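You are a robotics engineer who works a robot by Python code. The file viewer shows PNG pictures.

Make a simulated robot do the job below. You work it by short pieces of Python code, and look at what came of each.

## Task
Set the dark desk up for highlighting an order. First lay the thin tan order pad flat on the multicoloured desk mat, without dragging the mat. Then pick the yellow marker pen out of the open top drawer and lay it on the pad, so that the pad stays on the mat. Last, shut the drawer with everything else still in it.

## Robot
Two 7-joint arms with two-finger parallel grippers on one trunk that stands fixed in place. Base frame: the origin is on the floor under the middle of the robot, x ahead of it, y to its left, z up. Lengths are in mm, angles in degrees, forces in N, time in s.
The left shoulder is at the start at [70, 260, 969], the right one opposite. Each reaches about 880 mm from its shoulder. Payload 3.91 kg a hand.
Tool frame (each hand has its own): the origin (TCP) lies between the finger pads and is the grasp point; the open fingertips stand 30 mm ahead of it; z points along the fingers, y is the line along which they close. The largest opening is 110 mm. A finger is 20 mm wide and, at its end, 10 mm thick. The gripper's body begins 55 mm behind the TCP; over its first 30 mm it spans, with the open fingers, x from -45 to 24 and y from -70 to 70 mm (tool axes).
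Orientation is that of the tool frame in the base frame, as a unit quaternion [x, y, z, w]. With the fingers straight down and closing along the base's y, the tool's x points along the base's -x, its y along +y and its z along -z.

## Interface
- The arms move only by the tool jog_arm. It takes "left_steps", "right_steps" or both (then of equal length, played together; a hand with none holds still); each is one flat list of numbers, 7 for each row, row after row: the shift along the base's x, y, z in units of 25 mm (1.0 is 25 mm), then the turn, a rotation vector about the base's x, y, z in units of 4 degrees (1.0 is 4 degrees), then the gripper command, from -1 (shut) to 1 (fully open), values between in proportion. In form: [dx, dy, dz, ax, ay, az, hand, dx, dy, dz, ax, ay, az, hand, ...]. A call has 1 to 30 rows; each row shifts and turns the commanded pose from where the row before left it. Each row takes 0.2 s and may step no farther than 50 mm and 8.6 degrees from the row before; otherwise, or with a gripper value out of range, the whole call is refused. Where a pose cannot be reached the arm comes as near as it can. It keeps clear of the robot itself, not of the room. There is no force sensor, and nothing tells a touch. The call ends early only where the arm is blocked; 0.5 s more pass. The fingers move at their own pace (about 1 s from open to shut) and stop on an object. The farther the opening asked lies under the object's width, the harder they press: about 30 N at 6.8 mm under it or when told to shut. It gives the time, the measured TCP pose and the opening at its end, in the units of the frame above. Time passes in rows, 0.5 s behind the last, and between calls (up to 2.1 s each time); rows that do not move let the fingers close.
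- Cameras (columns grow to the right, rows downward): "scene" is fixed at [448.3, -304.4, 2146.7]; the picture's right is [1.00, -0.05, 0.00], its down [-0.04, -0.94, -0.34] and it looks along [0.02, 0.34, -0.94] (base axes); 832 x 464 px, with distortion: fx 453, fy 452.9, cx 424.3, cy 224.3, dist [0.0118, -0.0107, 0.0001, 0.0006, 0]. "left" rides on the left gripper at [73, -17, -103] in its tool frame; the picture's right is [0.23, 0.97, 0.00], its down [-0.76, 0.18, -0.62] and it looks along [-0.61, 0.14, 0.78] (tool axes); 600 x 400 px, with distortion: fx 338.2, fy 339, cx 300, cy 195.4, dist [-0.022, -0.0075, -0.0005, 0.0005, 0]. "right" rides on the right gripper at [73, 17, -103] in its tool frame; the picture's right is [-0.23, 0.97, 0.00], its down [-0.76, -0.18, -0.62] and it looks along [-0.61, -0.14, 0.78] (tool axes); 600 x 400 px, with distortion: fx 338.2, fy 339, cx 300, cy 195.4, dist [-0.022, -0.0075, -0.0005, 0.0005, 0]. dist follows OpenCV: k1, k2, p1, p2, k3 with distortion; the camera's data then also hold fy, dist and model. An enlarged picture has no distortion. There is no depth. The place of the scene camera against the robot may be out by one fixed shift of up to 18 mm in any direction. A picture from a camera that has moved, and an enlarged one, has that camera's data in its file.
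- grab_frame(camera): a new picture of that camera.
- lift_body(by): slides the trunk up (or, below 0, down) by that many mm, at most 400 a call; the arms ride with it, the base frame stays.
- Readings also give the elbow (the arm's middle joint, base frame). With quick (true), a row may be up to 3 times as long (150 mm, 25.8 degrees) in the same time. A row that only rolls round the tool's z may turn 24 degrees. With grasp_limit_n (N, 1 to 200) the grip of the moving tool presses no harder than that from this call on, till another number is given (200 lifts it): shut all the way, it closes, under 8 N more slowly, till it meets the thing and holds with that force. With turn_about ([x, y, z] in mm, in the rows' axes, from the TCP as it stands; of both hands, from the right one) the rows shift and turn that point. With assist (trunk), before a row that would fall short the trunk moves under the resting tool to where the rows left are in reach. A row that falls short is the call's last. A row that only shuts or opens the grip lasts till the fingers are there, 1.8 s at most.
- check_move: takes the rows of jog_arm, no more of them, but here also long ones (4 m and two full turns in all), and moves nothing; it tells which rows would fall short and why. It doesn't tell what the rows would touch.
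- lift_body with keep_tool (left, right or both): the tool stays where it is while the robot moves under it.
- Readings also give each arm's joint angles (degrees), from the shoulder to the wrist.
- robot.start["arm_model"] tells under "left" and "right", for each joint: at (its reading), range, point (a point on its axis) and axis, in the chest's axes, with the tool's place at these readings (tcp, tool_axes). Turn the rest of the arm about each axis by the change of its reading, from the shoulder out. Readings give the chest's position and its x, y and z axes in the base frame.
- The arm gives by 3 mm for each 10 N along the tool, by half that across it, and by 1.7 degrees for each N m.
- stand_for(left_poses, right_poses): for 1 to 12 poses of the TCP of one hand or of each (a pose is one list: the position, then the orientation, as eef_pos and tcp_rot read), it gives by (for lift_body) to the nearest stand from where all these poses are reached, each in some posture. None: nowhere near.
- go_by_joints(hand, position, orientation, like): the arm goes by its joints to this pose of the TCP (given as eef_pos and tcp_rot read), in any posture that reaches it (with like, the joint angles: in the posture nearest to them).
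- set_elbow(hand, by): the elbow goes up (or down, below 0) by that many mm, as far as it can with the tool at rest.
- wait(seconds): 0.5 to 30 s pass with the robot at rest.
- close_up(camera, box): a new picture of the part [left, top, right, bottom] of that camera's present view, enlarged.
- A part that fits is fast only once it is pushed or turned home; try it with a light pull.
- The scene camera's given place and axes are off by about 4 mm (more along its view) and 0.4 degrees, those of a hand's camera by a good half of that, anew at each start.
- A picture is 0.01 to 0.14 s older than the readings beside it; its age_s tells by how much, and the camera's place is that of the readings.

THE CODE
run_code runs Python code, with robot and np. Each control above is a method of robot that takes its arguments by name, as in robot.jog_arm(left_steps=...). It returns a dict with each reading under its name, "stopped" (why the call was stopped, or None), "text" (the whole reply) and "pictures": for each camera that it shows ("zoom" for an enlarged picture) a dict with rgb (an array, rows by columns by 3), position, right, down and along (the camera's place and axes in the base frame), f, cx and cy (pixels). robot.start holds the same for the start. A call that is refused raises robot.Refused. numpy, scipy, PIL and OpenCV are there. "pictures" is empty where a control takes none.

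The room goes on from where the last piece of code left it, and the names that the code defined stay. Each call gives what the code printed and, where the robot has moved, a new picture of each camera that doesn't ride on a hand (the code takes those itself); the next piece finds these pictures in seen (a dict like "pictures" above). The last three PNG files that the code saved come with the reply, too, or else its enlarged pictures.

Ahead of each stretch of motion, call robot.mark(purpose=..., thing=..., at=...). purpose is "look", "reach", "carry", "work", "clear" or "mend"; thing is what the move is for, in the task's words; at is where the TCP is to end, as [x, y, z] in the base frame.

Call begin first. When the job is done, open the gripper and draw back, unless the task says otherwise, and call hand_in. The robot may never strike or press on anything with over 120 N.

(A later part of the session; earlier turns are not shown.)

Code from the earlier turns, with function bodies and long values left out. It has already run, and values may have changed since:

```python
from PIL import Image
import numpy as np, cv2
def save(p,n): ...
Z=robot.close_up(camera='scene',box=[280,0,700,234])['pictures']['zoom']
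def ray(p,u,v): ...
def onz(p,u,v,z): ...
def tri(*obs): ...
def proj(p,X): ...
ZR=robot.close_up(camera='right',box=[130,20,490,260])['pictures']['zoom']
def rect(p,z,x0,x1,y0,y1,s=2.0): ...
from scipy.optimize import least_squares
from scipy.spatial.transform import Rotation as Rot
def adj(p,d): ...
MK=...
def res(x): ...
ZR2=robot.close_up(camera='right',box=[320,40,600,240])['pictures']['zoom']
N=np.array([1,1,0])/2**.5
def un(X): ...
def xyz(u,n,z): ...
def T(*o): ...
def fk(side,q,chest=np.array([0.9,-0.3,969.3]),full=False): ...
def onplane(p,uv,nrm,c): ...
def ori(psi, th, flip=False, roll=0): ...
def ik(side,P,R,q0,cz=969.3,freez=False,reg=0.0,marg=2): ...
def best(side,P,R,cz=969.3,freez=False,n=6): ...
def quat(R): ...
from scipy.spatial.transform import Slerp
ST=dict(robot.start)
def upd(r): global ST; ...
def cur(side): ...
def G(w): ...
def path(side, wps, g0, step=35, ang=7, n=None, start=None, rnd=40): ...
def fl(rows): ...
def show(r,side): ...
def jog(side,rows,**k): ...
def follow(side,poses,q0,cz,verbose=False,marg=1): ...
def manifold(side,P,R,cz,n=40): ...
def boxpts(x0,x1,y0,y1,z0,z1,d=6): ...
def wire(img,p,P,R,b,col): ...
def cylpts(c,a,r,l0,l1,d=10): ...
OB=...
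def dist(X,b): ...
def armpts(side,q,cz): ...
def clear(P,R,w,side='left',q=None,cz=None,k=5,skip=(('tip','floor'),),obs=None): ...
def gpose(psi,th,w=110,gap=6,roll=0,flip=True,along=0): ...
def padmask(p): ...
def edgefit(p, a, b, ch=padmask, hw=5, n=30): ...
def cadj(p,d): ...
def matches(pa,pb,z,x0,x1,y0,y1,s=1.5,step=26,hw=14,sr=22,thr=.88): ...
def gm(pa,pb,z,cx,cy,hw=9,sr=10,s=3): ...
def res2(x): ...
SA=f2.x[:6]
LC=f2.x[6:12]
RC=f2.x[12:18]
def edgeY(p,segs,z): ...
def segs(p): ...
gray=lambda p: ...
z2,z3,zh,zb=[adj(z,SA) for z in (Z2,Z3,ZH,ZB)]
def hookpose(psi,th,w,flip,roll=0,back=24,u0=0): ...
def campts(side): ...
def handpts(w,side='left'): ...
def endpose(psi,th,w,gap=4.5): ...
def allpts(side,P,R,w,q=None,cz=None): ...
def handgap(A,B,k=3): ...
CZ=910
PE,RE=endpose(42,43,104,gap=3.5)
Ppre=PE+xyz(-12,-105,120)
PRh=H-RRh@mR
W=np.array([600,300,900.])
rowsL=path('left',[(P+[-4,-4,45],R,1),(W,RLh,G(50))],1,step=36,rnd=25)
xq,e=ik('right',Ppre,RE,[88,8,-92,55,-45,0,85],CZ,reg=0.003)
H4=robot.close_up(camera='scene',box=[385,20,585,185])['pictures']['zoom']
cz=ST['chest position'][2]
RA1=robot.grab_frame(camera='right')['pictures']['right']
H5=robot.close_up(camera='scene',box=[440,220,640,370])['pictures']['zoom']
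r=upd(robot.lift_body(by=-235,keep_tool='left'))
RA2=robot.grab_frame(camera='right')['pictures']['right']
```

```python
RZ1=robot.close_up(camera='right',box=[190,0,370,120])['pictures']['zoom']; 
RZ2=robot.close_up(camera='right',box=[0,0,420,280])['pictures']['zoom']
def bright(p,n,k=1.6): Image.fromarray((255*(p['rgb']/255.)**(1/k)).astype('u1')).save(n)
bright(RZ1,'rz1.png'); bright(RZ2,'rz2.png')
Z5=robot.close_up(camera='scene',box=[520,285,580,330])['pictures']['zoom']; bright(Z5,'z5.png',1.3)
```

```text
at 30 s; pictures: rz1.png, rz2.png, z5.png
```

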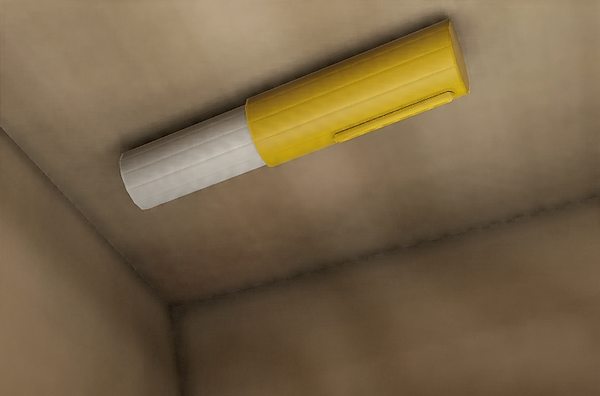

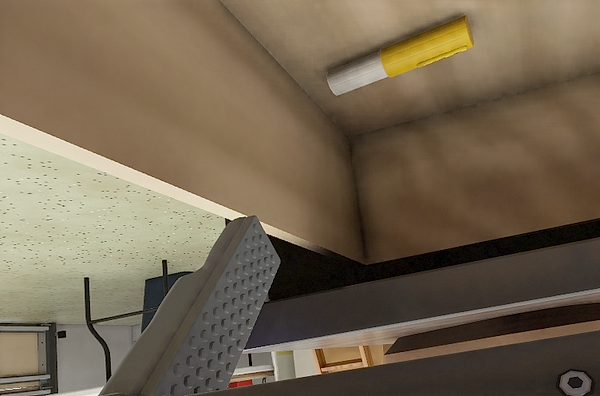

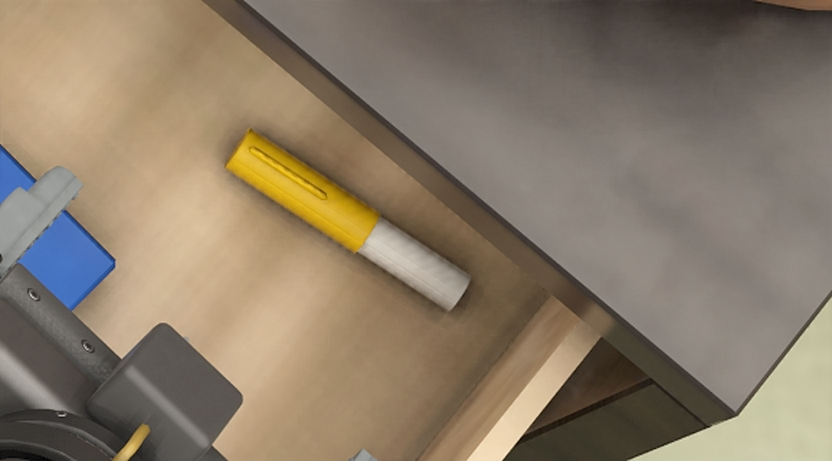

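```python
z5=adj(Z5,SA); r1=cadj(RZ1,RC); r2=cadj(RZ2,RC)
for n_,a_,b_ in[('white',(132,181.5),(459,294)),('junc',(257.5,132.5),(369.5,234.5)),('cap',(458,55.5),(238.5,147))]:
    print(n_,T((r1,*a_),(z5,*b_)),[un(onz(r1,*a_,z)) for z in(601,604)])
print('dia',np.linalg.norm(onz(z5,250,128,603)-onz(z5,227,166,603)),np.linalg.norm(onz(z5,470,277,603)-onz(z5,448,311,603)))
for z in(592,595,598): print(z,'floor/wall',un(onz(r2,222,0,z)),un(onz(r2,351,137,z)),un(onz(r1,0,127,z)),un(onz(r1,172,305,z)),'scene',un(onz(z5,550,295,z)),un(onz(z5,415,460,z)))
for z in(694,697,700): print(z,'top',un(onz(r2,0,114,z)),un(onz(r2,228,208,z)),un(onz(r2,365,264,z)),'scene',un(onz(z5,585,322,z)),un(onz(z5,468,460,z)))
print('edge',[un(onplane(r2,p,N,530)) for p in[(270,303),(600,240),(245,348),(600,290),(600,300)]])
Pq,Rq=cur('right')
for uv in[(171,151),(191,182),(428,97),(426,139)]: print(uv,(onplane(cadj(RA2,RC),uv,Rq[:,2],Pq@Rq[:,2]+30)-Pq)@Rq)
```

```text
white (array([677.1, 544.4, 605.6]), [1.3, 1.3]) [array([680.9, 550.7, 601. ]), array([679.3, 546.3, 604. ])]
junc (array([643.4, 540.8, 604.6]), [1.1, 1.1]) [array([645.6, 545.8, 601. ]), array([644.6, 541.5, 604. ])]
cap (array([593.7, 535.3, 603.7]), [1.2, 1.2]) [array([595. , 539.1, 601. ]), array([594.9, 535. , 604. ])]
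dia 15.389201354447446 13.889828937003479
592 floor/wall [703.1 480.5 592. ] [702.6 636.3 592. ] [704.3 529.5 592. ] [703.3 633.3 592. ] scene [699.8 568.9 592. ] [699.2 495.7 592. ]
595 floor/wall [701.2 477.6 595. ] [700.7 630.7 595. ] [702.4 525.7 595. ] [701.4 627.7 595. ] scene [699.4 568.  595. ] [698.8 494.9 595. ]
598 floor/wall [699.2 474.6 598. ] [698.8 625.  598. ] [700.4 521.9 598. ] [699.4 622.1 598. ] scene [699.1 567.1 598. ] [698.5 494.1 598. ]
694 top [707.1 389.7 694. ] [707.3 476.9 694. ] [707.1 641.5 694. ] scene [701.  538.1 694. ] [699.4 480.  694. ]
697 top [702.3 386.3 697. ] [702.5 469.9 697. ] [702.3 627.7 697. ] scene [700.6 537.2 697. ] [699.1 479.2 697. ]
700 top [697.5 382.9 700. ] [697.7 462.9 700. ] [697.5 613.9 700. ] scene [700.2 536.2 700. ] [698.7 478.4 700. ]
edge [array([724. , 530. , 728.8]), array([553.9, 530. , 729. ]), array([741.3, 530. , 750.2]), array([558.5, 530. , 751.8]), array([559.4, 530. , 756.3])]
(171, 151) [  7.  -60.2  30. ]
(191, 182) [-11.6 -58.8  30. ]
(428, 97) [ 6.3 55.4 30. ]
(426, 139) [-13.7  54.4  30. ]
at 30 s; pictures: none, as the robot has not moved
```

```python
F1=robot.close_up(camera='right',box=[130,135,230,225])['pictures']['zoom']; F2=robot.close_up(camera='right',box=[390,80,490,170])['pictures']['zoom']
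ims=[]
for F,yy in((F1,-55),(F2,55)):
    im=(255*(F['rgb']/255.)**(1/1.5)).astype('u1').copy()
    pts_=[proj(F,Pq+Rq@v) for v in([10,yy,10],[10,yy,30],[-10,yy,30],[-10,yy,10])]; print(np.array(pts_))
    cv2.polylines(im,[np.round(pts_).astype('i4')],False,(255,0,0),1); ims.append(im)
Image.fromarray(np.hstack(ims)).save('f.png')
```

```text
[[228.5 147.5]
 [289.6  38.9]
 [370.2 191.4]
 [322.4 307. ]]
[[304.2 136.3]
 [234.2  44.5]
 [234.8 231.3]
 [298.5 336.5]]
at 30 s; pictures: f.png
```

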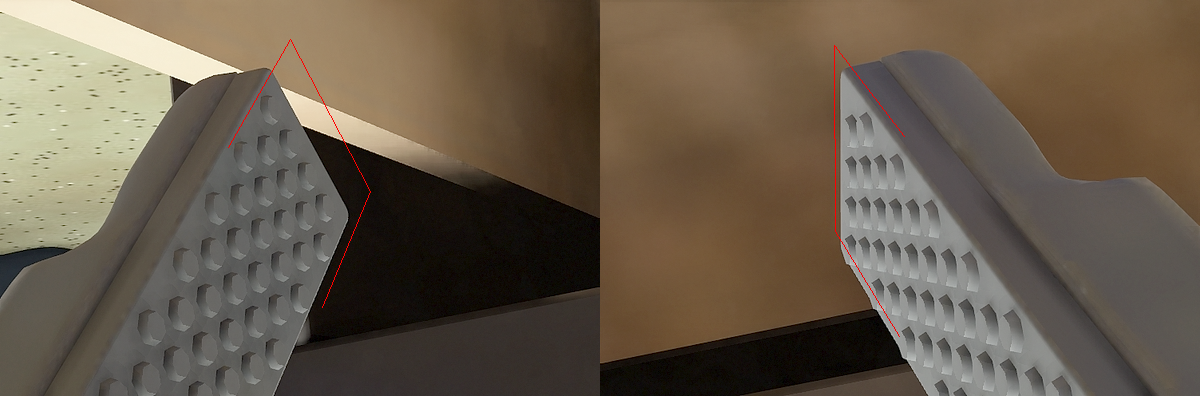

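```python
FO=[(F1,[10,-55,30],(269,62)),(F1,[-10,-55,30],(351,215)),(F2,[10,55,30],(240,63)),(F2,[-10,55,30],(240,256))]
MO=[((132,181.5),(459,294)),((257.5,132.5),(369.5,234.5)),((458,55.5),(238.5,147))]
def res3(x):
    c=x[:6]; zk=x[6]; sh=np.r_[x[7:9],0,0,0,0]; r=[]
    for F,v,uv in FO: r+=list((proj(cadj(F,c),Pq+Rq@v)-uv)/4)
    for a_,b_ in MO: r+=list((onz(cadj(RZ1,c),*a_,zk)-onz(adj(z5,sh),*b_,zk))[:2]/.8)
    for pr,ps in MK: r+=list((onz(adj(z2,sh),*ps,zk)-onz(cadj(ZR,c),*pr,zk))[:2]/4)
    r+=[(un(onz(cadj(ZR2,c),502,296,750))[1]-531)/2,(un(onplane(cadj(RZ2,c),(245,348),N,530.5))[2]-749.5)/1.5]
    r+=list(c[:3]/2)+list(c[3:]/.2)+list(sh[:2]/1.5)
    return np.array(r)
f3=least_squares(res3,np.r_[np.zeros(6),604,0,0]); print(np.round(f3.x,2).tolist(),f3.fun)
RC=f3.x[:6]; zk=f3.x[6]; r1=cadj(RZ1,RC); r2=cadj(RZ2,RC)
mr,mj,ml=[onz(r1,*a_,zk) for a_,b_ in MO]; print(un(mr),un(mj),un(ml),np.linalg.norm(mr-ml))
print('wall',un(onz(r1,0,127,zk-7.7)),un(onz(r2,228,208,697)))
OB['floor']=(330,700,175,900,580,zk-7.7); OB['rwall']=(699,707,175,900,590,697)
```

```text
[1.15, -3.46, 3.14, -0.26, -0.11, 0.08, 602.77, 0.94, 0.29] [ 0.2  0.1  0.7  0.1 -0.5  0.1 -0.4 -0.9  1.1  0.1 -0.   0.1  0.3 -0.9
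  0.7 -0.2  0.1 -0.8  0.2  0.3  0.2 -1.   0.5  0.2  0.5 -1.4  1.2  0.3
  0.5 -1.6  1.1  0.2  0.1 -1.3  0.6 -1.7  1.6 -1.3 -0.6  0.4  0.6  0.2]
[677.2 547.2 602.8] [642.8 542.5 602.8] [593.6 536.  602.8] 84.31930256027692
wall [699.2 525.2 595.1] [696.2 465.5 697. ]
at 30 s; pictures: none, as the robot has not moved
```

```python
mc=(mr+ml)/2; RE=ori(44,43); wE=98
PE=mc-RE@np.array([5.0,0,24.8]); PE+=RE[:,1]*((mr-PE)@RE[:,1]-4.3+wE/2)
print(un(PE),'low',(PE+handpts(wE)['tip']@RE.T)[:,2].min(),(mr-PE)@RE,(ml-PE)@RE)
P1=PE+xyz(-3.5,-36,16)
rows=path('right',[(P1+xyz(-3,-25,35),RE,G(wE)),(P1,RE,G(wE))],1,step=22,rnd=20); pl=list(path.poses)
rows2=path('right',[(P1,RE,0),(PE,RE,0)],1,step=22)
e,qs=follow('right',pl+[(PE,RE)],ST['right_joint angles'],ST['chest position'][2]); print(e)
for (p,Rr),q,g in zip(pl+[(PE,RE)],qs,list(rows[:,6])+[G(wE)]): print(un(p),clear(p,Rr,(g+1)*55+3*(g>G(wE)+.001),'right',q,916,3))
print(robot.check_move(right_steps=fl(rows2))['text'])
```

```text
[632.2 528.4 624.3] low 595.561392139422 [  0.4 -44.7  29.1] [ 9.6 38.7 20.5]
[0.  0.  0.  0.  0.  0.  0.  0.  0.1]
[614.7 433.2 735.7] [(20.2, 'tip', 'rwall'), (32.1, 'fing', 'rwall'), (66.2, 'tip', 'top')]
[617.  440.4 723. ] [(16.4, 'tip', 'rwall'), (20.5, 'fing', 'rwall'), (57.3, 'rail', 'rwall')]
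[620.1 450.  706. ] [(10.8, 'fing', 'rwall'), (14.7, 'tip', 'rwall'), (41.2, 'rail', 'rwall')]
[623.1 459.7 689.1] [(8.9, 'fing', 'rwall'), (13.4, 'tip', 'rwall'), (26.6, 'rail', 'rwall')]
[625.6 469.9 672.5] [(9.1, 'fing', 'rwall'), (13.9, 'tip', 'rwall'), (18.5, 'rail', 'rwall')]
[627.3 481.  656.3] [(7.0, 'fing', 'rwall'), (12.2, 'tip', 'rwall'), (14.1, 'tip', 'box1')]
[628.3 489.6 644.3] [(6.0, 'fing', 'rwall'), (11.2, 'tip', 'rwall'), (12.3, 'tip', 'box1')]
[628.7 492.4 640.3] [(5.7, 'fing', 'rwall'), (10.7, 'fing', 'box1'), (10.9, 'tip', 'rwall')]
[632.2 528.4 624.3] [(2.2, 'fing', 'rwall'), (7.4, 'tip', 'rwall'), (11.2, 'rail', 'rwall')]
every row is in reach
at 30 s; pictures: scene
```

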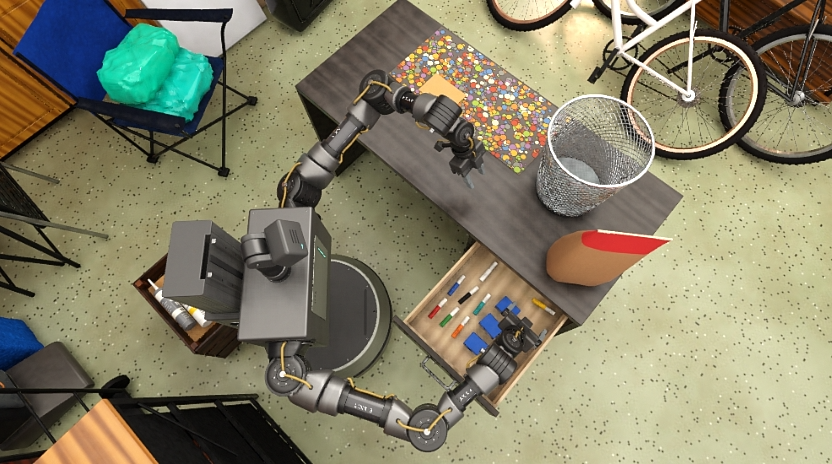

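```python
P1=PE+xyz(-3.5,-32,18)
rows=path('right',[(P1+xyz(-4,-25,38),RE,G(wE)),(P1,RE,G(wE))],G(wE),step=20,rnd=20)
robot.mark(purpose='reach',thing='yellow marker pen',at=[float(v) for v in PE])
r=jog('right',rows); print(un(cur('right')[0]),un(P1))
RA3=robot.grab_frame(camera='right')['pictures']['right']; bright(RA3,'ra.png',1.4)
RZ3=robot.close_up(camera='right',box=[140,20,440,220])['pictures']['zoom']; bright(RZ3,'rz3.png')
```

```text
stopped None | P [796.4 -94.2 641.5] z [0.488, 0.473, -0.733] y [-0.693, 0.721, 0.004] w 98.0 q [81.8, 10.4, -87.6, 39.4, -43.1, 6.1, 74.8] el [441.5, -300.1, 867.0] chest [-0.0, 0.2, 916.0]
[629.7 496.5 641.5] [628.7 496.4 642.3]
at 32 s; pictures: scene, ra.png, rz3.png
```

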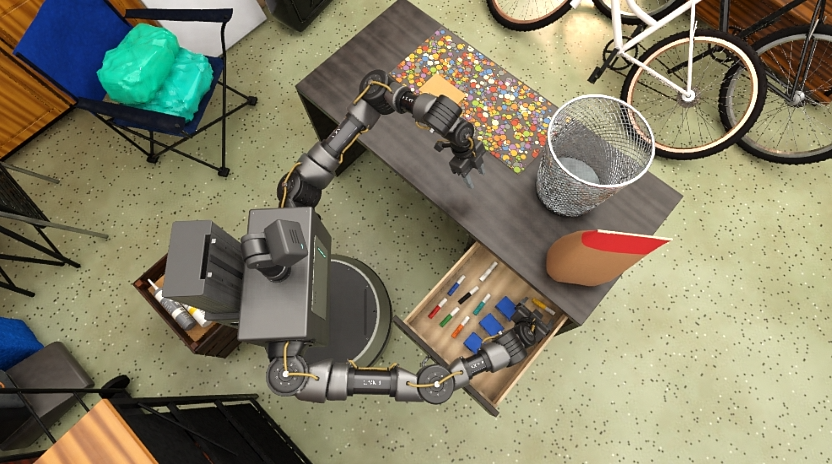

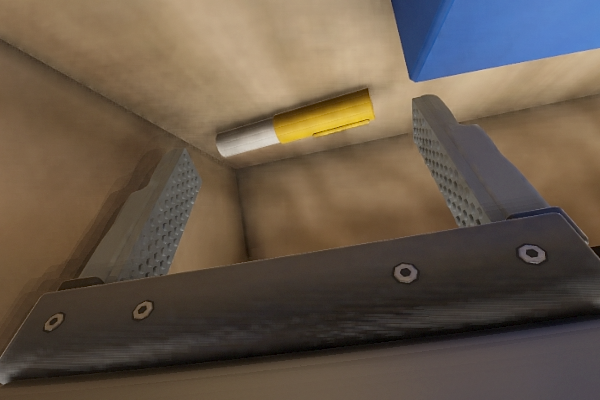

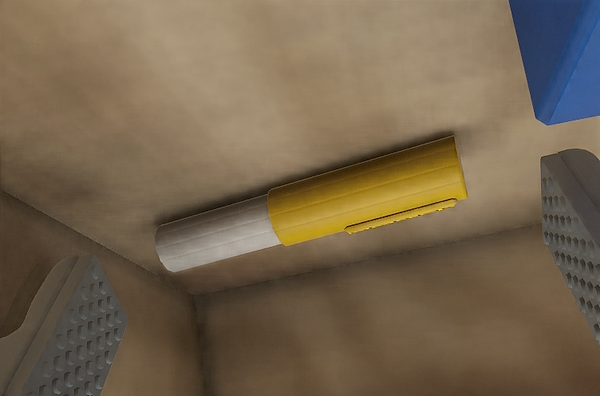

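```python
r3=cadj(RZ3,RC)
pts_=[]
for n_,a_,b_ in[('white',(132,181.5),(165.5,249)),('junc',(257.5,132.5),(277.5,218)),('cap',(458,55.5),(460.5,166.5))]:
    Xx,e=tri((r1,*a_),(r3,*b_)); pts_.append(Xx); print(n_,un(Xx),e)
print('corner',T((r1,172,305),(r3,194,294)),'wall',un(onz(r3,0,190,595)))
print('box corner',un(onz(r3,548,125,621)),un(onz(r3,538,118,621)))
print('dia',np.linalg.norm(onplane(r3,(454,134),N,536)-onplane(r3,(467,199),N,536)))
```

```text
white [679.1 553.4 598.7] [0.3, 0.3]
junc [643.4 547.6 599.2] [0.6, 0.6]
cap [593.1 540.  599.7] [0.7, 0.7]
corner (array([701.2, 634.3, 590.8]), [0.2, 0.2]) wall [696.5 503.8 595. ]
box corner [584.3 477.  621. ] [586.2 473.7 621. ]
dia 17.24801213814804
at 32 s; pictures: none, as the robot has not moved
```

```python
for z in(600,601,602,603,604):
    a_,b_=onz(r3,165.5,249,z),onz(r3,460.5,166.5,z); c_,d_=onz(r1,132,181.5,z),onz(r1,458,55.5,z)
    print(z,un(a_),un(b_),round(np.linalg.norm(a_-b_),1),'| v1',un(c_),un(d_),round(np.linalg.norm(c_-d_),1),'| scene',un(onz(z5,459,294,z)),un(onz(z5,238.5,147,z)),round(np.linalg.norm(onz(z5,459,294,z)-onz(z5,238.5,147,z)),1))
```

```text
600 [677.5 550.2 600. ] [592.6 538.4 600. ] 85.7 | v1 [678.7 551.4 600. ] [593.7 540.  600. ] 85.8 | scene [676.4 546.5 600. ] [592.6 536.3 600. ] 84.5
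601 [676.4 547.5 601. ] [592.9 535.9 601. ] 84.4 | v1 [678.2 549.9 601. ] [593.7 538.5 601. ] 85.3 | scene [676.3 546.3 601. ] [592.6 536.  601. ] 84.4
602 [675.3 544.8 602. ] [593.1 533.4 602. ] 83.0 | v1 [677.6 548.4 602. ] [593.6 537.1 602. ] 84.7 | scene [676.2 546.  602. ] [592.5 535.7 602. ] 84.3
603 [674.3 542.1 603. ] [593.3 530.9 603. ] 81.7 | v1 [677.1 546.9 603. ] [593.6 535.7 603. ] 84.2 | scene [676.1 545.7 603. ] [592.5 535.4 603. ] 84.3
604 [673.2 539.4 604. ] [593.6 528.4 604. ] 80.4 | v1 [676.5 545.4 604. ] [593.6 534.3 604. ] 83.7 | scene [676.  545.4 604. ] [592.4 535.2 604. ] 84.2
at 32 s; pictures: none, as the robot has not moved
```

```python
mr=xyz(676.5,547,601.6); ml=xyz(592.9,535.8,601.6); mc=(mr+ml)/2
PE=mc-RE@np.array([5.0,0,24.8]); PE+=RE[:,1]*((mr-PE)@RE[:,1]-4.3+wE/2); print(un(PE))
rows=path('right',[(PE+xyz(0,-17,5),RE,G(wE)),(PE,RE,G(wE))],G(wE),step=10,rnd=8)
r=jog('right',rows); print(un(cur('right')[0]))
RA4=robot.grab_frame(camera='right')['pictures']['right']; bright(RA4,'ra.png',1.4)
RZ4=robot.close_up(camera='right',box=[140,50,460,250])['pictures']['zoom']; bright(RZ4,'rz3.png')
```

```text
[631.5 528.2 623.1]
stopped None | P [818.9 -72.5 625. ] z [0.493, 0.476, -0.728] y [-0.694, 0.72, -0.0] w 98.0 q [82.2, -4.1, -108.4, 12.7, -33.3, 27.8, 83.2] el [443.4, -206.3, 854.5] chest [1.1, 0.6, 915.2]
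[630.3 527.8 625. ]
at 34 s; pictures: scene, ra.png, rz3.png
```

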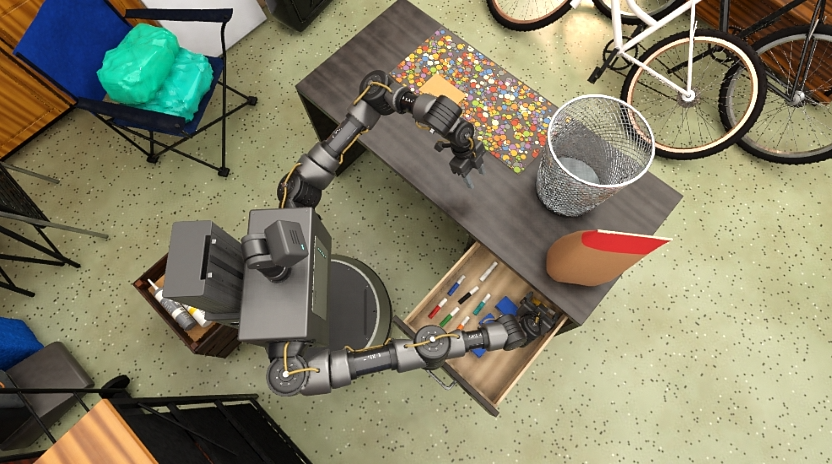

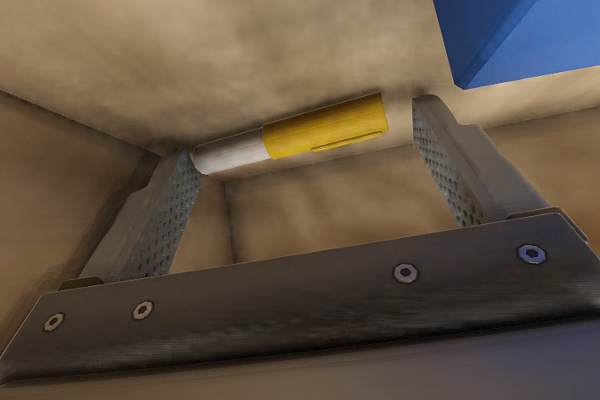

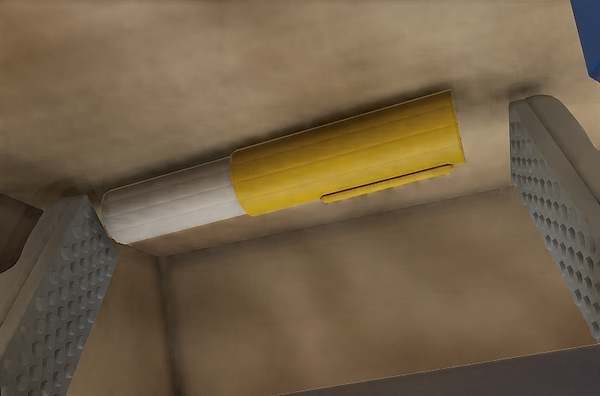

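```python
r4=cadj(RZ4,RC); P,R=cur('right')
for z in(601,602,603,604):
    a_,b_=onz(r4,114,220,z),onz(r4,458,126.5,z); print(z,un(a_),un(b_),round(np.linalg.norm(a_-b_),1),(a_-P)@R,(b_-P)@R)
print((P+handpts(98)['tip']@R.T)[:,2].min(), ST['chest axes'])
```

```text
601 [677.  547.6 601. ] [593.1 535.  601. ] 84.9 [  1.4 -46.3  31.6] [11.7 37.4 22. ]
602 [675.5 544.5 602. ] [593.4 532.2 602. ] 83.0 [  3.  -44.9  28.8] [13.  37.  19.3]
603 [674.1 541.4 603. ] [593.8 529.4 603. ] 81.2 [  4.6 -43.5  25.9] [14.4 36.6 16.7]
604 [672.6 538.4 604. ] [594.1 526.6 604. ] 79.3 [  6.1 -42.1  23.1] [15.7 36.2 14.1]
596.296637724515 [[1.0, -0.0001, -0.0003], [0.0001, 1.0, 0.0002], [0.0003, -0.0002, 1.0]]
at 34 s; pictures: none, as the robot has not moved
```

```python
d=(xyz(0.8,0,-1.6))/25
r=jog('right',[list(d)+[0,0,0,G(wE)],[0,0,0,0,0,0,-1]],grasp_limit_n=20); print(un(cur('right')[0]))
RZ5=robot.close_up(camera='right',box=[140,50,460,250])['pictures']['zoom']; bright(RZ5,'rz3.png')
```

```text
stopped None | P [819.5 -73.1 621.7] z [0.493, 0.473, -0.73] y [-0.692, 0.722, -0.0] w 84.3 q [82.0, -4.3, -112.3, 12.5, -30.6, 29.6, 86.8] el [441.4, -201.9, 851.9] chest [1.0, 0.9, 915.2]
[631.2 527.8 621.7]
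at 35 s; pictures: scene, rz3.png
```

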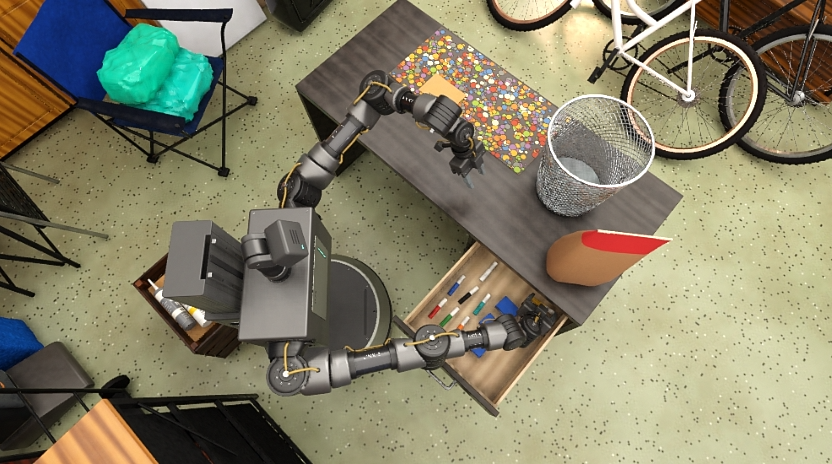

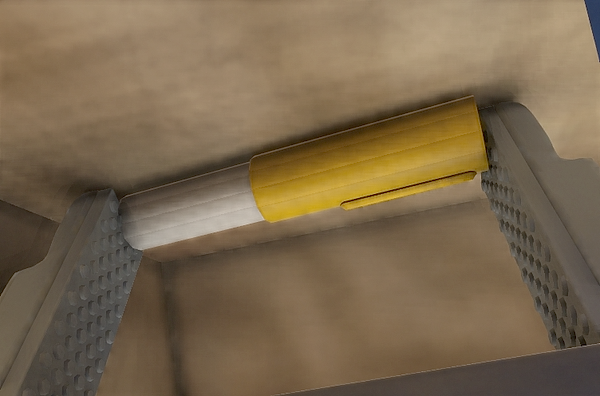

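```python
P,R=cur('right')
robot.mark(purpose='carry',thing='yellow marker pen',at=[float(v) for v in PRh])
rows=path('right',[(P+xyz(-1,-26,24),RE,-1),(xyz(622,455,705),RE,-1)],-1,step=20,rnd=15); pl=list(path.poses)
print([clear(p,Rr,84.3,'right',k=1) for p,Rr in pl])
r=jog('right',rows); print(un(cur('right')[0]))
RZ6=robot.close_up(camera='right',box=[140,50,460,250])['pictures']['zoom']; bright(RZ6,'rz3.png')
```

```text
[[(10.2, 'fing', 'rwall')], [(10.6, 'fing', 'rwall')], [(11.5, 'fing', 'rwall')], [(13.3, 'fing', 'rwall')], [(15.5, 'fing', 'rwall')], [(17.7, 'fing', 'rwall')], [(19.4, 'fing', 'rwall')], [(20.0, 'fing', 'rwall')]]
stopped None | P [ 761.6 -118.8  705.3] z [0.491, 0.475, -0.73] y [-0.698, 0.716, -0.003] w 84.3 q [81.0, 20.4, -70.3, 59.1, -56.6, -7.9, 75.1] el [431.7, -365.2, 869.2] chest [0.9, 0.7, 915.6]
[622.5 454.5 705.3]
at 37 s; pictures: scene, rz3.png
```

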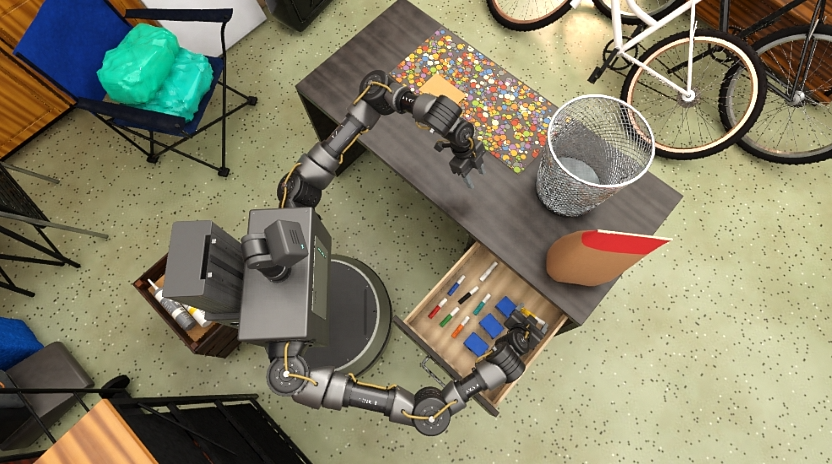

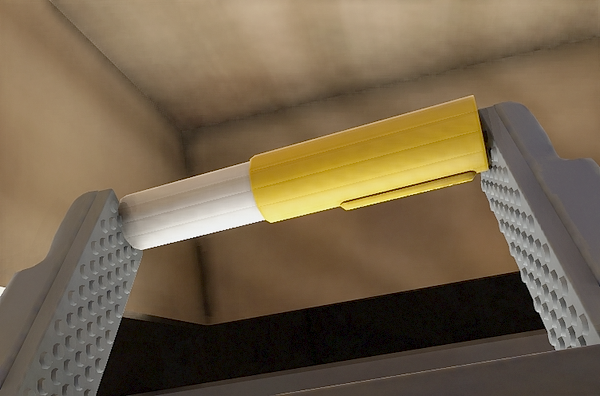

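```python
P,R=cur('right'); r6=cadj(RZ6,RC)
def inhand(p,uv,y,P,R): return (onplane(p,uv,R[:,1],P@R[:,1]+y)-P)@R
aw=inhand(r6,(129.5,223),-41.5,P,R); ac=inhand(r6,(480.5,134.5),41.5,P,R); print(aw,ac,np.linalg.norm(aw-ac))
# depth from length, keeping the rays
def ends(z):
    return [(onplane(r6,uv,R[:,2],P@R[:,2]+z+dz)-P)@R for uv,dz in(((129.5,223),4.5),((480.5,134.5),-4.5))]
for z in(20,22,24,26): a_,b_=ends(z); print(z,a_,b_,np.linalg.norm(a_-b_))
```

```text
[ -0.5 -41.5  28.8] [ 7.9 41.5 20.7] 83.81711454313937
20 [  2.  -39.4  24.5] [10.7 40.5 15.5] 80.94683859577123
22 [  0.9 -40.4  26.5] [ 9.6 40.9 17.5] 82.25631156076116
24 [ -0.3 -41.3  28.5] [ 8.6 41.3 19.5] 83.5661130014145
26 [ -1.4 -42.3  30.5] [ 7.5 41.6 21.5] 84.87622771072182
at 37 s; pictures: none, as the robot has not moved
```

```python
mR=(aw+ac)/2; axR=(aw-ac)/np.linalg.norm(aw-ac)
ax=R@axR; print('axis now',ax,np.degrees(np.arctan2(ax[1],ax[0])))
tgt=np.array([np.cos(np.radians(-37)),np.sin(np.radians(-37)),0])
Ral=Rot.align_vectors([tgt],[ax])[0].as_matrix()
RRh=Rot.from_rotvec(tgt*np.radians(38)).as_matrix()@Ral@R; print(np.round(RRh,2).tolist())
H=np.array([660,135,835.]); PRh=H-RRh@mR
RLh=ori(-37,25); mL=np.array([5.0,0,23.0]); PLh=H-RLh@mL; print('low corner below axis',H[2]-(PLh+handpts(15)['tip']@RLh.T)[:,2].min())
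PL1=PLh-RLh[:,2]*55
Rmid=Slerp([0,1],Rot.from_matrix(np.array([R,RRh])))(0.45).as_matrix()
rowsR=path('right',[(xyz(585,452,815),Rmid,-1),(PRh,RRh,-1)],-1,n=16,rnd=45); pr=list(path.poses)
rowsL=path('left',[(PL1,RLh,G(40))],G(40),n=16); pl=list(path.poses)
cz=ST['chest position'][2]
er,qr=follow('right',pr,ST['right_joint angles'],cz); el,ql=follow('left',pl,ST['left_joint angles'],cz); print(er,el)
for i in range(0,16,1): print(un(pr[i][0]),clear(*pr[i],84,'right',qr[i],cz,1),handgap(allpts('left',*pl[i],40,ql[i],cz),allpts('right',*pr[i],84,qr[i],cz),1))
print(handgap(allpts('left',PLh,RLh,40),allpts('right',PRh,RRh,84)),handgap(allpts('left',PLh,RLh,15),allpts('right',PRh,RRh,100)))
print(robot.check_move(left_steps=fl(rowsL),right_steps=fl(rowsR))['text'])
```

```text
axis now [ 0.8 -0.6  0. ] -37.71484742766685
[[-0.17, -0.72, 0.67], [-0.06, 0.68, 0.73], [-0.98, 0.08, -0.16]]
low corner below axis 8.457245817960029
[0. 0. 0. 0. 0. 0. 0. 0. 0. 0. 0. 0. 0. 0. 0. 0.] [0. 0. 0. 0. 0. 0. 0. 0. 0. 0. 0. 0. 0. 0. 0. 0.]
[620.5 454.4 711.2] [(22.0, 'fing', 'rwall')] [(384.7, 'tip', 'rail')]
[614.5 454.  728.7] [(32.7, 'tip', 'rwall')] [(369.0, 'tip', 'rail')]
[606.5 453.4 752.2] [(46.6, 'tip', 'top')] [(344.7, 'tip', 'fing')]
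[598.2 453.1 775.3] [(49.3, 'tip', 'top')] [(320.1, 'tip', 'fing')]
[587.1 454.6 794.4] [(56.7, 'tip', 'top')] [(294.2, 'tip', 'fing')]
[572.3 458.5 808.5] [(60.3, 'tip', 'top')] [(264.7, 'tip', 'tip')]
[554.  464.8 817.7] [(60.6, 'tip', 'top')] [(232.7, 'tip', 'tip')]
[532.1 473.5 821.9] [(58.1, 'tip', 'top')] [(198.3, 'tip', 'tip')]
[509.3 482.7 824.8] [(56.1, 'tip', 'top')] [(163.5, 'tip', 'tip')]
[486.5 492.  827.8] [(55.9, 'tip', 'bag')] [(129.4, 'tip', 'tip')]
[463.7 501.3 830.8] [(52.6, 'tip', 'bag')] [(96.3, 'tip', 'tip')]
[440.9 510.5 833.7] [(60.3, 'tip', 'bag')] [(65.5, 'tip', 'fing')]
[418.1 519.8 836.7] [(53.5, 'elb', 'panel')] [(39.1, 'tip', 'fing')]
[395.3 529.  839.6] [(39.9, 'elb', 'panel')] [(21.7, 'tip', 'fing')]
[378.2 536.  841.9] [(29.9, 'elb', 'panel')] [(21.7, 'tip', 'fing')]
[372.5 538.3 842.6] [(26.6, 'elb', 'panel')] [(25.8, 'tip', 'fing')]
[(22.5, 'tip', 'fing'), (22.9, 'rail', 'rail'), (22.9, 'tip', 'tip')] [(22.9, 'rail', 'rail'), (27.3, 'rail', 'side'), (30.2, 'fing', 'tip')]
every row is in reach
at 37 s; pictures: scene
```

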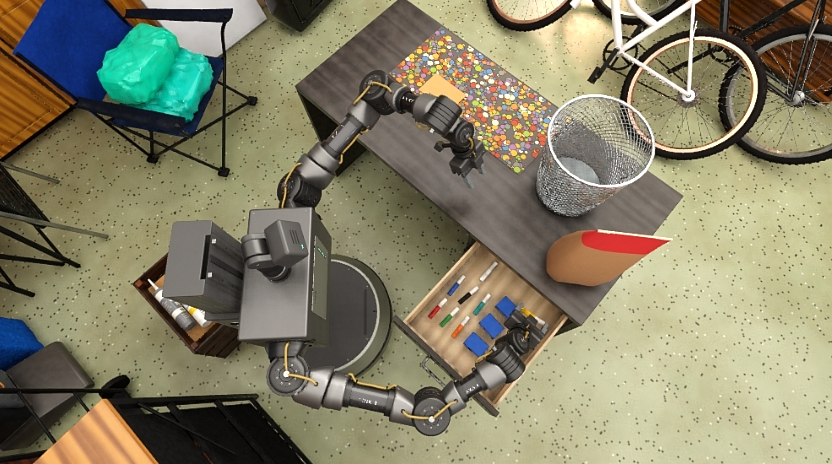

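```python
H=np.array([668,128,860.]); PRh=H-RRh@mR; PLh=H-RLh@mL; PL1=PLh-RLh[:,2]*55
rowsR=path('right',[(xyz(585,452,835),Rmid,-1),(PRh,RRh,-1)],-1,n=17,rnd=45); pr=list(path.poses)
rowsL=path('left',[(PL1,RLh,G(40))],G(40),n=17); pl=list(path.poses)
er,qr=follow('right',pr,ST['right_joint angles'],cz); el,ql=follow('left',pl,ST['left_joint angles'],cz); print(er,el,ql[-1])
for i in (8,12,16): print(qr[i],un(fk('right',qr[i],np.array([.9,-.3,cz]),True)[2][3]),clear(*pr[i],84,'right',qr[i],cz,2),handgap(allpts('left',*pl[i],40,ql[i],cz),allpts('right',*pr[i],84,qr[i],cz),1))
print(min(handgap(allpts('left',*pl[i],40),allpts('right',*pr[i],84),1) for i in range(17)))
for q3 in(-90,-70,-50,-30):
    qq=qr[-1].copy(); 
    f_=least_squares(lambda q:np.r_[fk('right',q,np.array([.9,-.3,cz]))[0]-PRh,Rot.from_matrix(fk('right',q)[1]@RRh.T).as_rotvec()*300,(q[2]-q3)*3],qq)
    print(f_.x,un(fk('right',f_.x,np.array([.9,-.3,cz]),True)[2][3]),clear(PRh,RRh,84,'right',f_.x,cz,2))
print(robot.check_move(left_steps=fl(rowsL),right_steps=fl(rowsR))['text'])
```

```text
[0. 0. 0. 0. 0. 0. 0. 0. 0. 0. 0. 0. 0. 0. 0. 0. 0.] [0. 0. 0. 0. 0. 0. 0. 0. 0. 0. 0. 0. 0. 0. 0. 0. 0.] [119.5  20.7 -92.2  73.  -81.4  16.7 110.1]
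[ 78.6  24.8 -59.3  86.6 -47.7 -18.5  88.4] [577.3  18.9 860.9] [(74.6, 'tip', 'bag'), (76.4, 'tip', 'top')] [(188.4, 'tip', 'tip')]
[ 74.4  17.8 -60.   93.3 -36.7 -29.7  87.6] [551.9  56.  831.7] [(54.5, 'tip', 'bag'), (71.1, 'fing', 'bag')] [(61.0, 'tip', 'fing')]
[ 71.7  11.  -62.5  94.8 -24.8 -36.6  81.7] [522.3  89.7 811. ] [(42.4, 'elb', 'panel'), (82.8, 'fore', 'panel')] [(25.8, 'tip', 'fing')]
[(20.7, 'tip', 'fing')]
[ 89.5  14.7 -90.   95.4 -10.5 -32.9 100.3] [545.4  83.2 912.6] [(90.9, 'cam', 'lwall'), (98.7, 'tip', 'top')]
[ 76.4  12.8 -70.   95.  -21.  -35.3  86.9] [533.4  86.2 837.9] [(69.2, 'elb', 'panel'), (90.9, 'cam', 'lwall')]
[ 64.1   6.6 -50.   94.3 -31.1 -39.4  72.5] [495.3  98.8 768.5] [(6.9, 'elb', 'panel'), (44.2, 'fore', 'panel')]
[ 53.7  -4.1 -30.   93.4 -40.5 -45.7  55.9] [429.7 121.5 714.4] [(-12.4, 'elb', 'panel'), (-5.7, 'fore', 'panel')]
every row is in reach
at 37 s; pictures: scene
```

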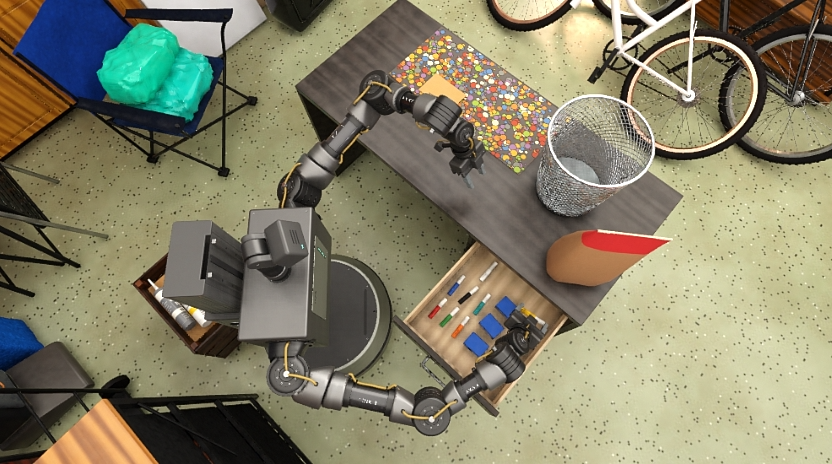

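```python
RRh=Rot.from_rotvec(tgt*np.radians(31)).as_matrix()@Ral@R; PRh=H-RRh@mR
Rmid=Slerp([0,1],Rot.from_matrix(np.array([R,RRh])))(0.35).as_matrix()
print(handgap(allpts('left',PLh,RLh,40),allpts('right',PRh,RRh,84)))
rowsR=path('right',[(xyz(585,452,835),Rmid,-1),(PRh,RRh,-1)],-1,n=17,rnd=45); pr=list(path.poses)
rowsL=path('left',[(PL1,RLh,G(40))],G(40),n=17); pl=list(path.poses)
print(min(handgap(allpts('left',*pl[i],40),allpts('right',*pr[i],84),1) for i in range(17)))
robot.mark(purpose='carry',thing='yellow marker pen',at=[float(v) for v in PRh])
def jog2(rl,rr,**k):
    r=upd(robot.jog_arm(left_steps=fl(rl),right_steps=fl(rr),**k)); show(r,'left'); show(r,'right'); return r
r=jog2(rowsL[:10],rowsR[:10])
cz=ST['chest position'][2]
er,qr=follow('right',pr[10:],ST['right_joint angles'],cz); c_=clear(PRh,RRh,84,'right',qr[-1],cz,2); print(qr[-1],c_)
if c_[0][0]>45 and r['stopped'] is None:
    rowsR=path('right',[(PRh,RRh,-1)],-1,n=8); rowsL=path('left',[(PL1,RLh,G(40))],G(40),n=8)
    r=jog2(rowsL,rowsR)
    LH=robot.grab_frame(camera='left')['pictures']['left']; RH=robot.grab_frame(camera='right')['pictures']['right']; save(LH,'lh.png'); save(RH,'rh.png')
```

```text
[(13.2, 'rail', 'rail'), (18.6, 'rail', 'side'), (21.8, 'fing', 'fing')]
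[(18.3, 'tip', 'fing')]
stopped None | P [625.6 206.1 919.2] z [0.338, -0.259, -0.905] y [0.617, 0.787, 0.005] w 39.9 q [125.6, 30.1, -104.5, 84.7, -71.5, 22.1, 112.2] el [354.5, 425.2, 1104.5] chest [1.0, 0.7, 915.4]
stopped None | P [701.4 -22.  848.7] z [0.601, 0.636, -0.484] y [-0.708, 0.705, 0.046] w 84.3 q [81.6, 21.3, -59.2, 85.3, -54.5, -20.1, 92.5] el [431.1, -374.2, 878.2] chest [1.0, 0.7, 915.4]
[ 76.7   9.7 -61.7  92.3 -37.7 -36.6  90.9] [(67.2, 'elb', 'panel'), (98.9, 'tip', 'top')]
stopped None | P [645.9 147.6 933.7] z [0.33, -0.252, -0.91] y [0.602, 0.798, -0.003] w 39.9 q [125.4, 20.1, -104.9, 75.0, -71.7, 24.6, 113.9] el [374.3, 360.9, 1120.0] chest [0.9, 0.8, 915.4]
stopped None | P [656.3 113.1 869.8] z [0.655, 0.701, -0.282] y [-0.716, 0.695, 0.067] w 84.3 q [77.0, 9.3, -62.0, 91.2, -37.4, -36.4, 90.5] el [441.4, -295.3, 843.8] chest [0.9, 0.8, 915.4]
at 41 s; pictures: scene, lh.png, rh.png
```

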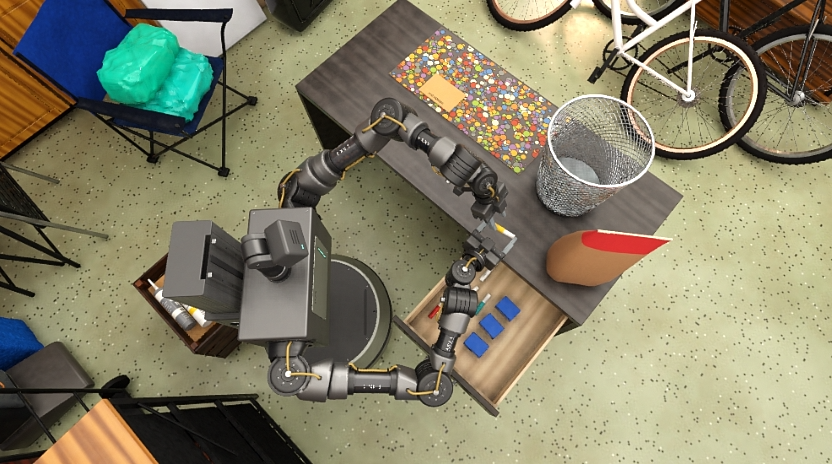

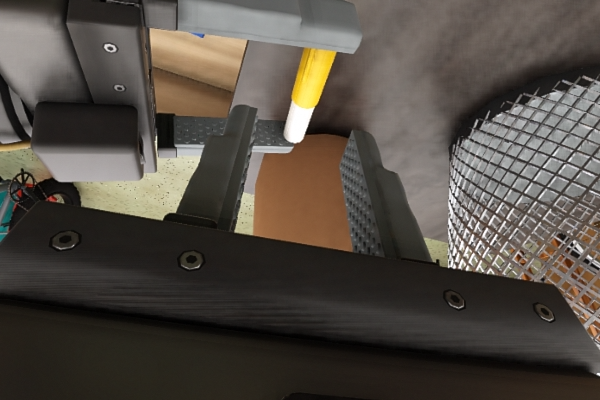

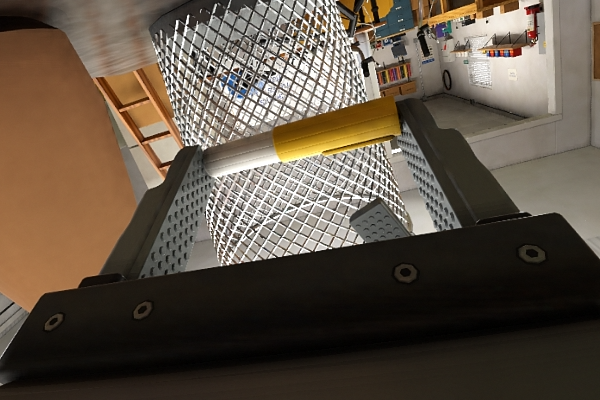

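```python
PR,RR=cur('right'); PL,RL=cur('left')
Mw,Mc_=PR+RR@aw,PR+RR@ac; print(Mw,Mc_,(Mw+Mc_)/2)
ZH1=robot.close_up(camera='left',box=[200,10,420,170])['pictures']['zoom']; zh1=cadj(ZH1,LC)
im=ZH1['rgb'].copy()
for X_ in(Mw,Mc_,Mc_+(Mw-Mc_)*.59): 
    p_=proj(zh1,X_); print(p_); cv2.circle(im,tuple(np.round(p_).astype(int).tolist()),3,(255,0,0),-1)
Image.fromarray(im).save('lh.png')
ZP3=robot.close_up(camera='scene',box=[385,20,530,180])['pictures']['zoom']; save(ZP3,'zp3.png')
ZP4=robot.close_up(camera='scene',box=[405,62,485,122])['pictures']['zoom']; save(ZP4,'zp4.png')
RZ7=robot.close_up(camera='right',box=[140,50,460,250])['pictures']['zoom']
```

```text
[705.  104.6 859.3] [638.2 155.2 859.2] [671.6 129.9 859.2]
[249.7 315.6]
[333.8  44.5]
[276.5 229.3]
at 41 s; pictures: lh.png, zp3.png, zp4.png
```

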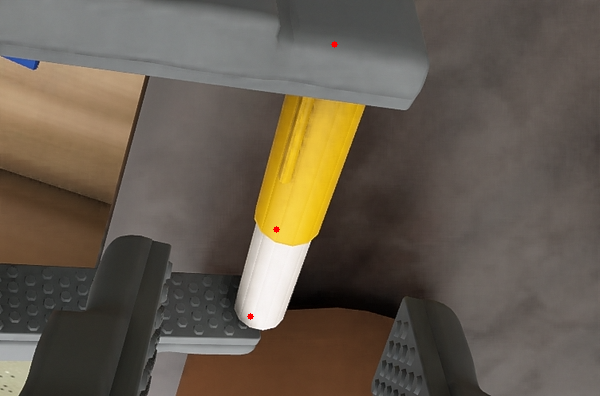

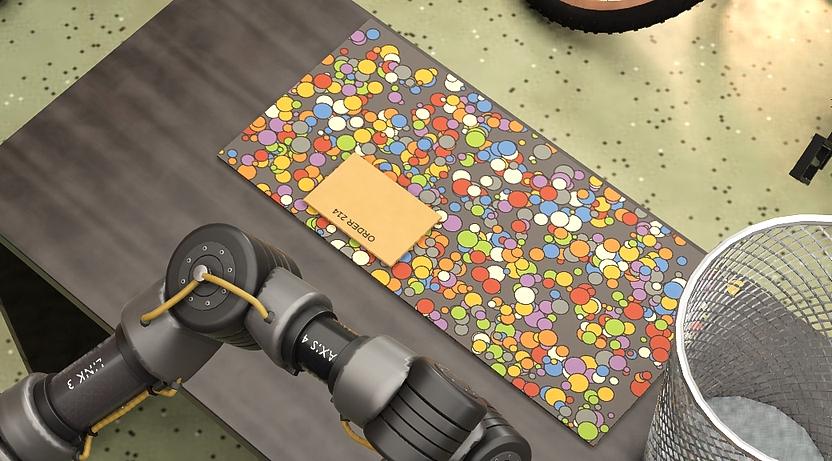

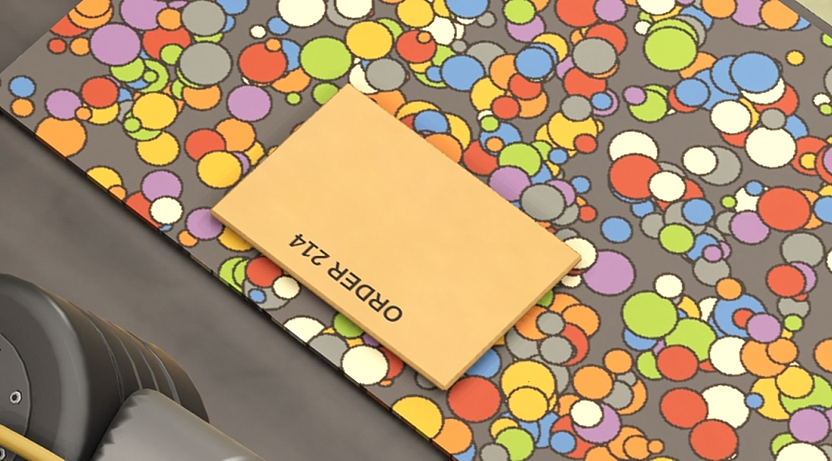

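```python
r7=cadj(RZ7,RC)
Jw,e1=tri((zh1,260,310),(r7,129.5,223)); Jj,e2=tri((zh1,283,226),(r7,259,189)); print(Jw,e1,Jw-Mw,Jj,e2,Jj-(Mc_+(Mw-Mc_)*.59))
z4=adj(ZP4,SA); pc2=np.array([onz(z4,*p,756) for p in[(349,85),(582,259),(447,388),(211,212)]]); print([un(p) for p in pc2],un(pc2.mean(0)))
print('mat edge',un(onz(z4,0,107,753)),un(onz(z4,457,460,753)))
zz=adj(ZP3,SA); print('mat corners',[un(onz(zz,*p,753)) for p in[(366,18),(217,153),(593,445)]],[un(onz(adj(Z,SA),*p,753)) for p in [(321,52),(476,344)]])
```

```text
[706.4 105.9 857.9] [1.3, 1.3] [ 1.4  1.3 -1.4] [678.7 126.2 858. ] [0.4, 0.4] [ 1.   0.8 -1.2]
[array([-195.9,  919.9,  756. ]), array([-47.7, 919.5, 756. ]), array([-48.3, 823.4, 756. ]), array([-196.2,  821.7,  756. ])] [-122.   871.1  756. ]
mat edge [-314.4  799.5  753. ] [-20.4 798.9 753. ]
mat corners [array([-332.1, 1094.6,  753. ]), array([-329.5,  802.2,  753. ]), array([289.5, 799. , 753. ])] [array([-327.8, 1097. ,  753. ]), array([293. , 800.8, 753. ])]
at 41 s; pictures: none, as the robot has not moved
```

```python
Hc=(Mw+Mc_)/2+np.array([1,1,-1.2])-tgt*2
mL=np.array([1.6,0,26.0]); PLh=Hc-RLh@mL
print(PLh,handgap(allpts('left',PLh,RLh,40),allpts('right',PR,RR,84)))
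robot.mark(purpose='reach',thing='yellow marker pen',at=[float(v) for v in PLh])
rows=path('left',[(PLh-RLh[:,2]*25,RLh,G(34)),(PLh,RLh,G(34))],G(34),step=14,rnd=10)
r=jog('left',rows)
ZH2=robot.close_up(camera='left',box=[190,10,430,190])['pictures']['zoom']; save(ZH2,'lh.png')
RZ8=robot.close_up(camera='right',box=[140,50,460,250])['pictures']['zoom']; save(RZ8,'rh.png')
PL,RL=cur('left'); print((Hc-PL)@RL)
```

```text
[663.4 137.8 882.3] [(12.9, 'rail', 'rail'), (16.5, 'fing', 'fing'), (19.1, 'fing', 'tip')]
stopped None | P [663.6 135.7 880.8] z [0.345, -0.258, -0.902] y [0.604, 0.797, 0.003] w 33.6 q [119.6, 20.0, -104.6, 76.3, -67.6, 18.6, 115.0] el [390.5, 360.2, 1088.5] chest [1.0, 0.8, 915.4]
[ 2.5  1.5 24. ]
at 43 s; pictures: scene, lh.png, rh.png
```

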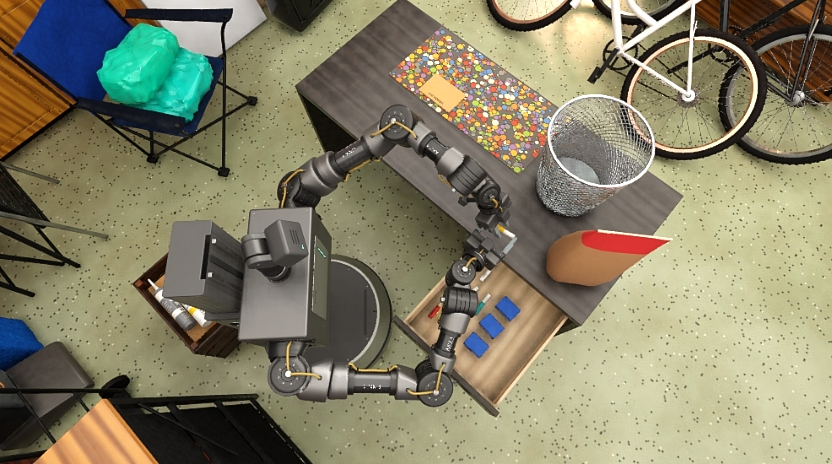

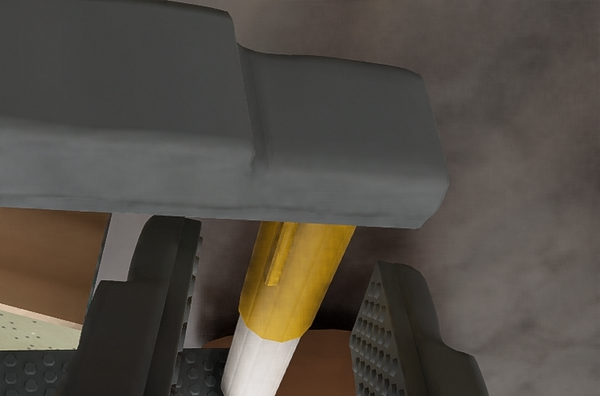

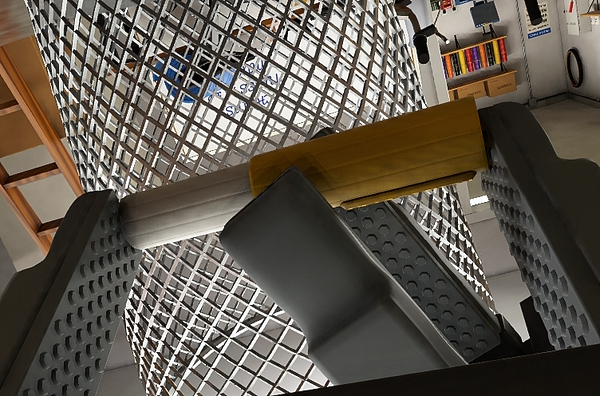

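```python
r=jog('left',[[0,0,0,0,0,0,-1]],grasp_limit_n=15)
RZ9=robot.close_up(camera='right',box=[140,50,460,250])['pictures']['zoom']; bright(RZ9,'rh.png',1.4)
ZH3=robot.close_up(camera='left',box=[190,10,430,190])['pictures']['zoom']; bright(ZH3,'lh.png',1.4)
print(ST['right_gripper_width'])
```

```text
stopped None | P [664.  136.4 881.7] z [0.344, -0.256, -0.903] y [0.603, 0.797, 0.004] w 14.8 q [119.6, 19.9, -104.6, 76.0, -67.7, 18.7, 114.8] el [390.5, 360.2, 1088.5] chest [1.0, 0.8, 915.4]
84.3
at 45 s; pictures: scene, rh.png, lh.png
```

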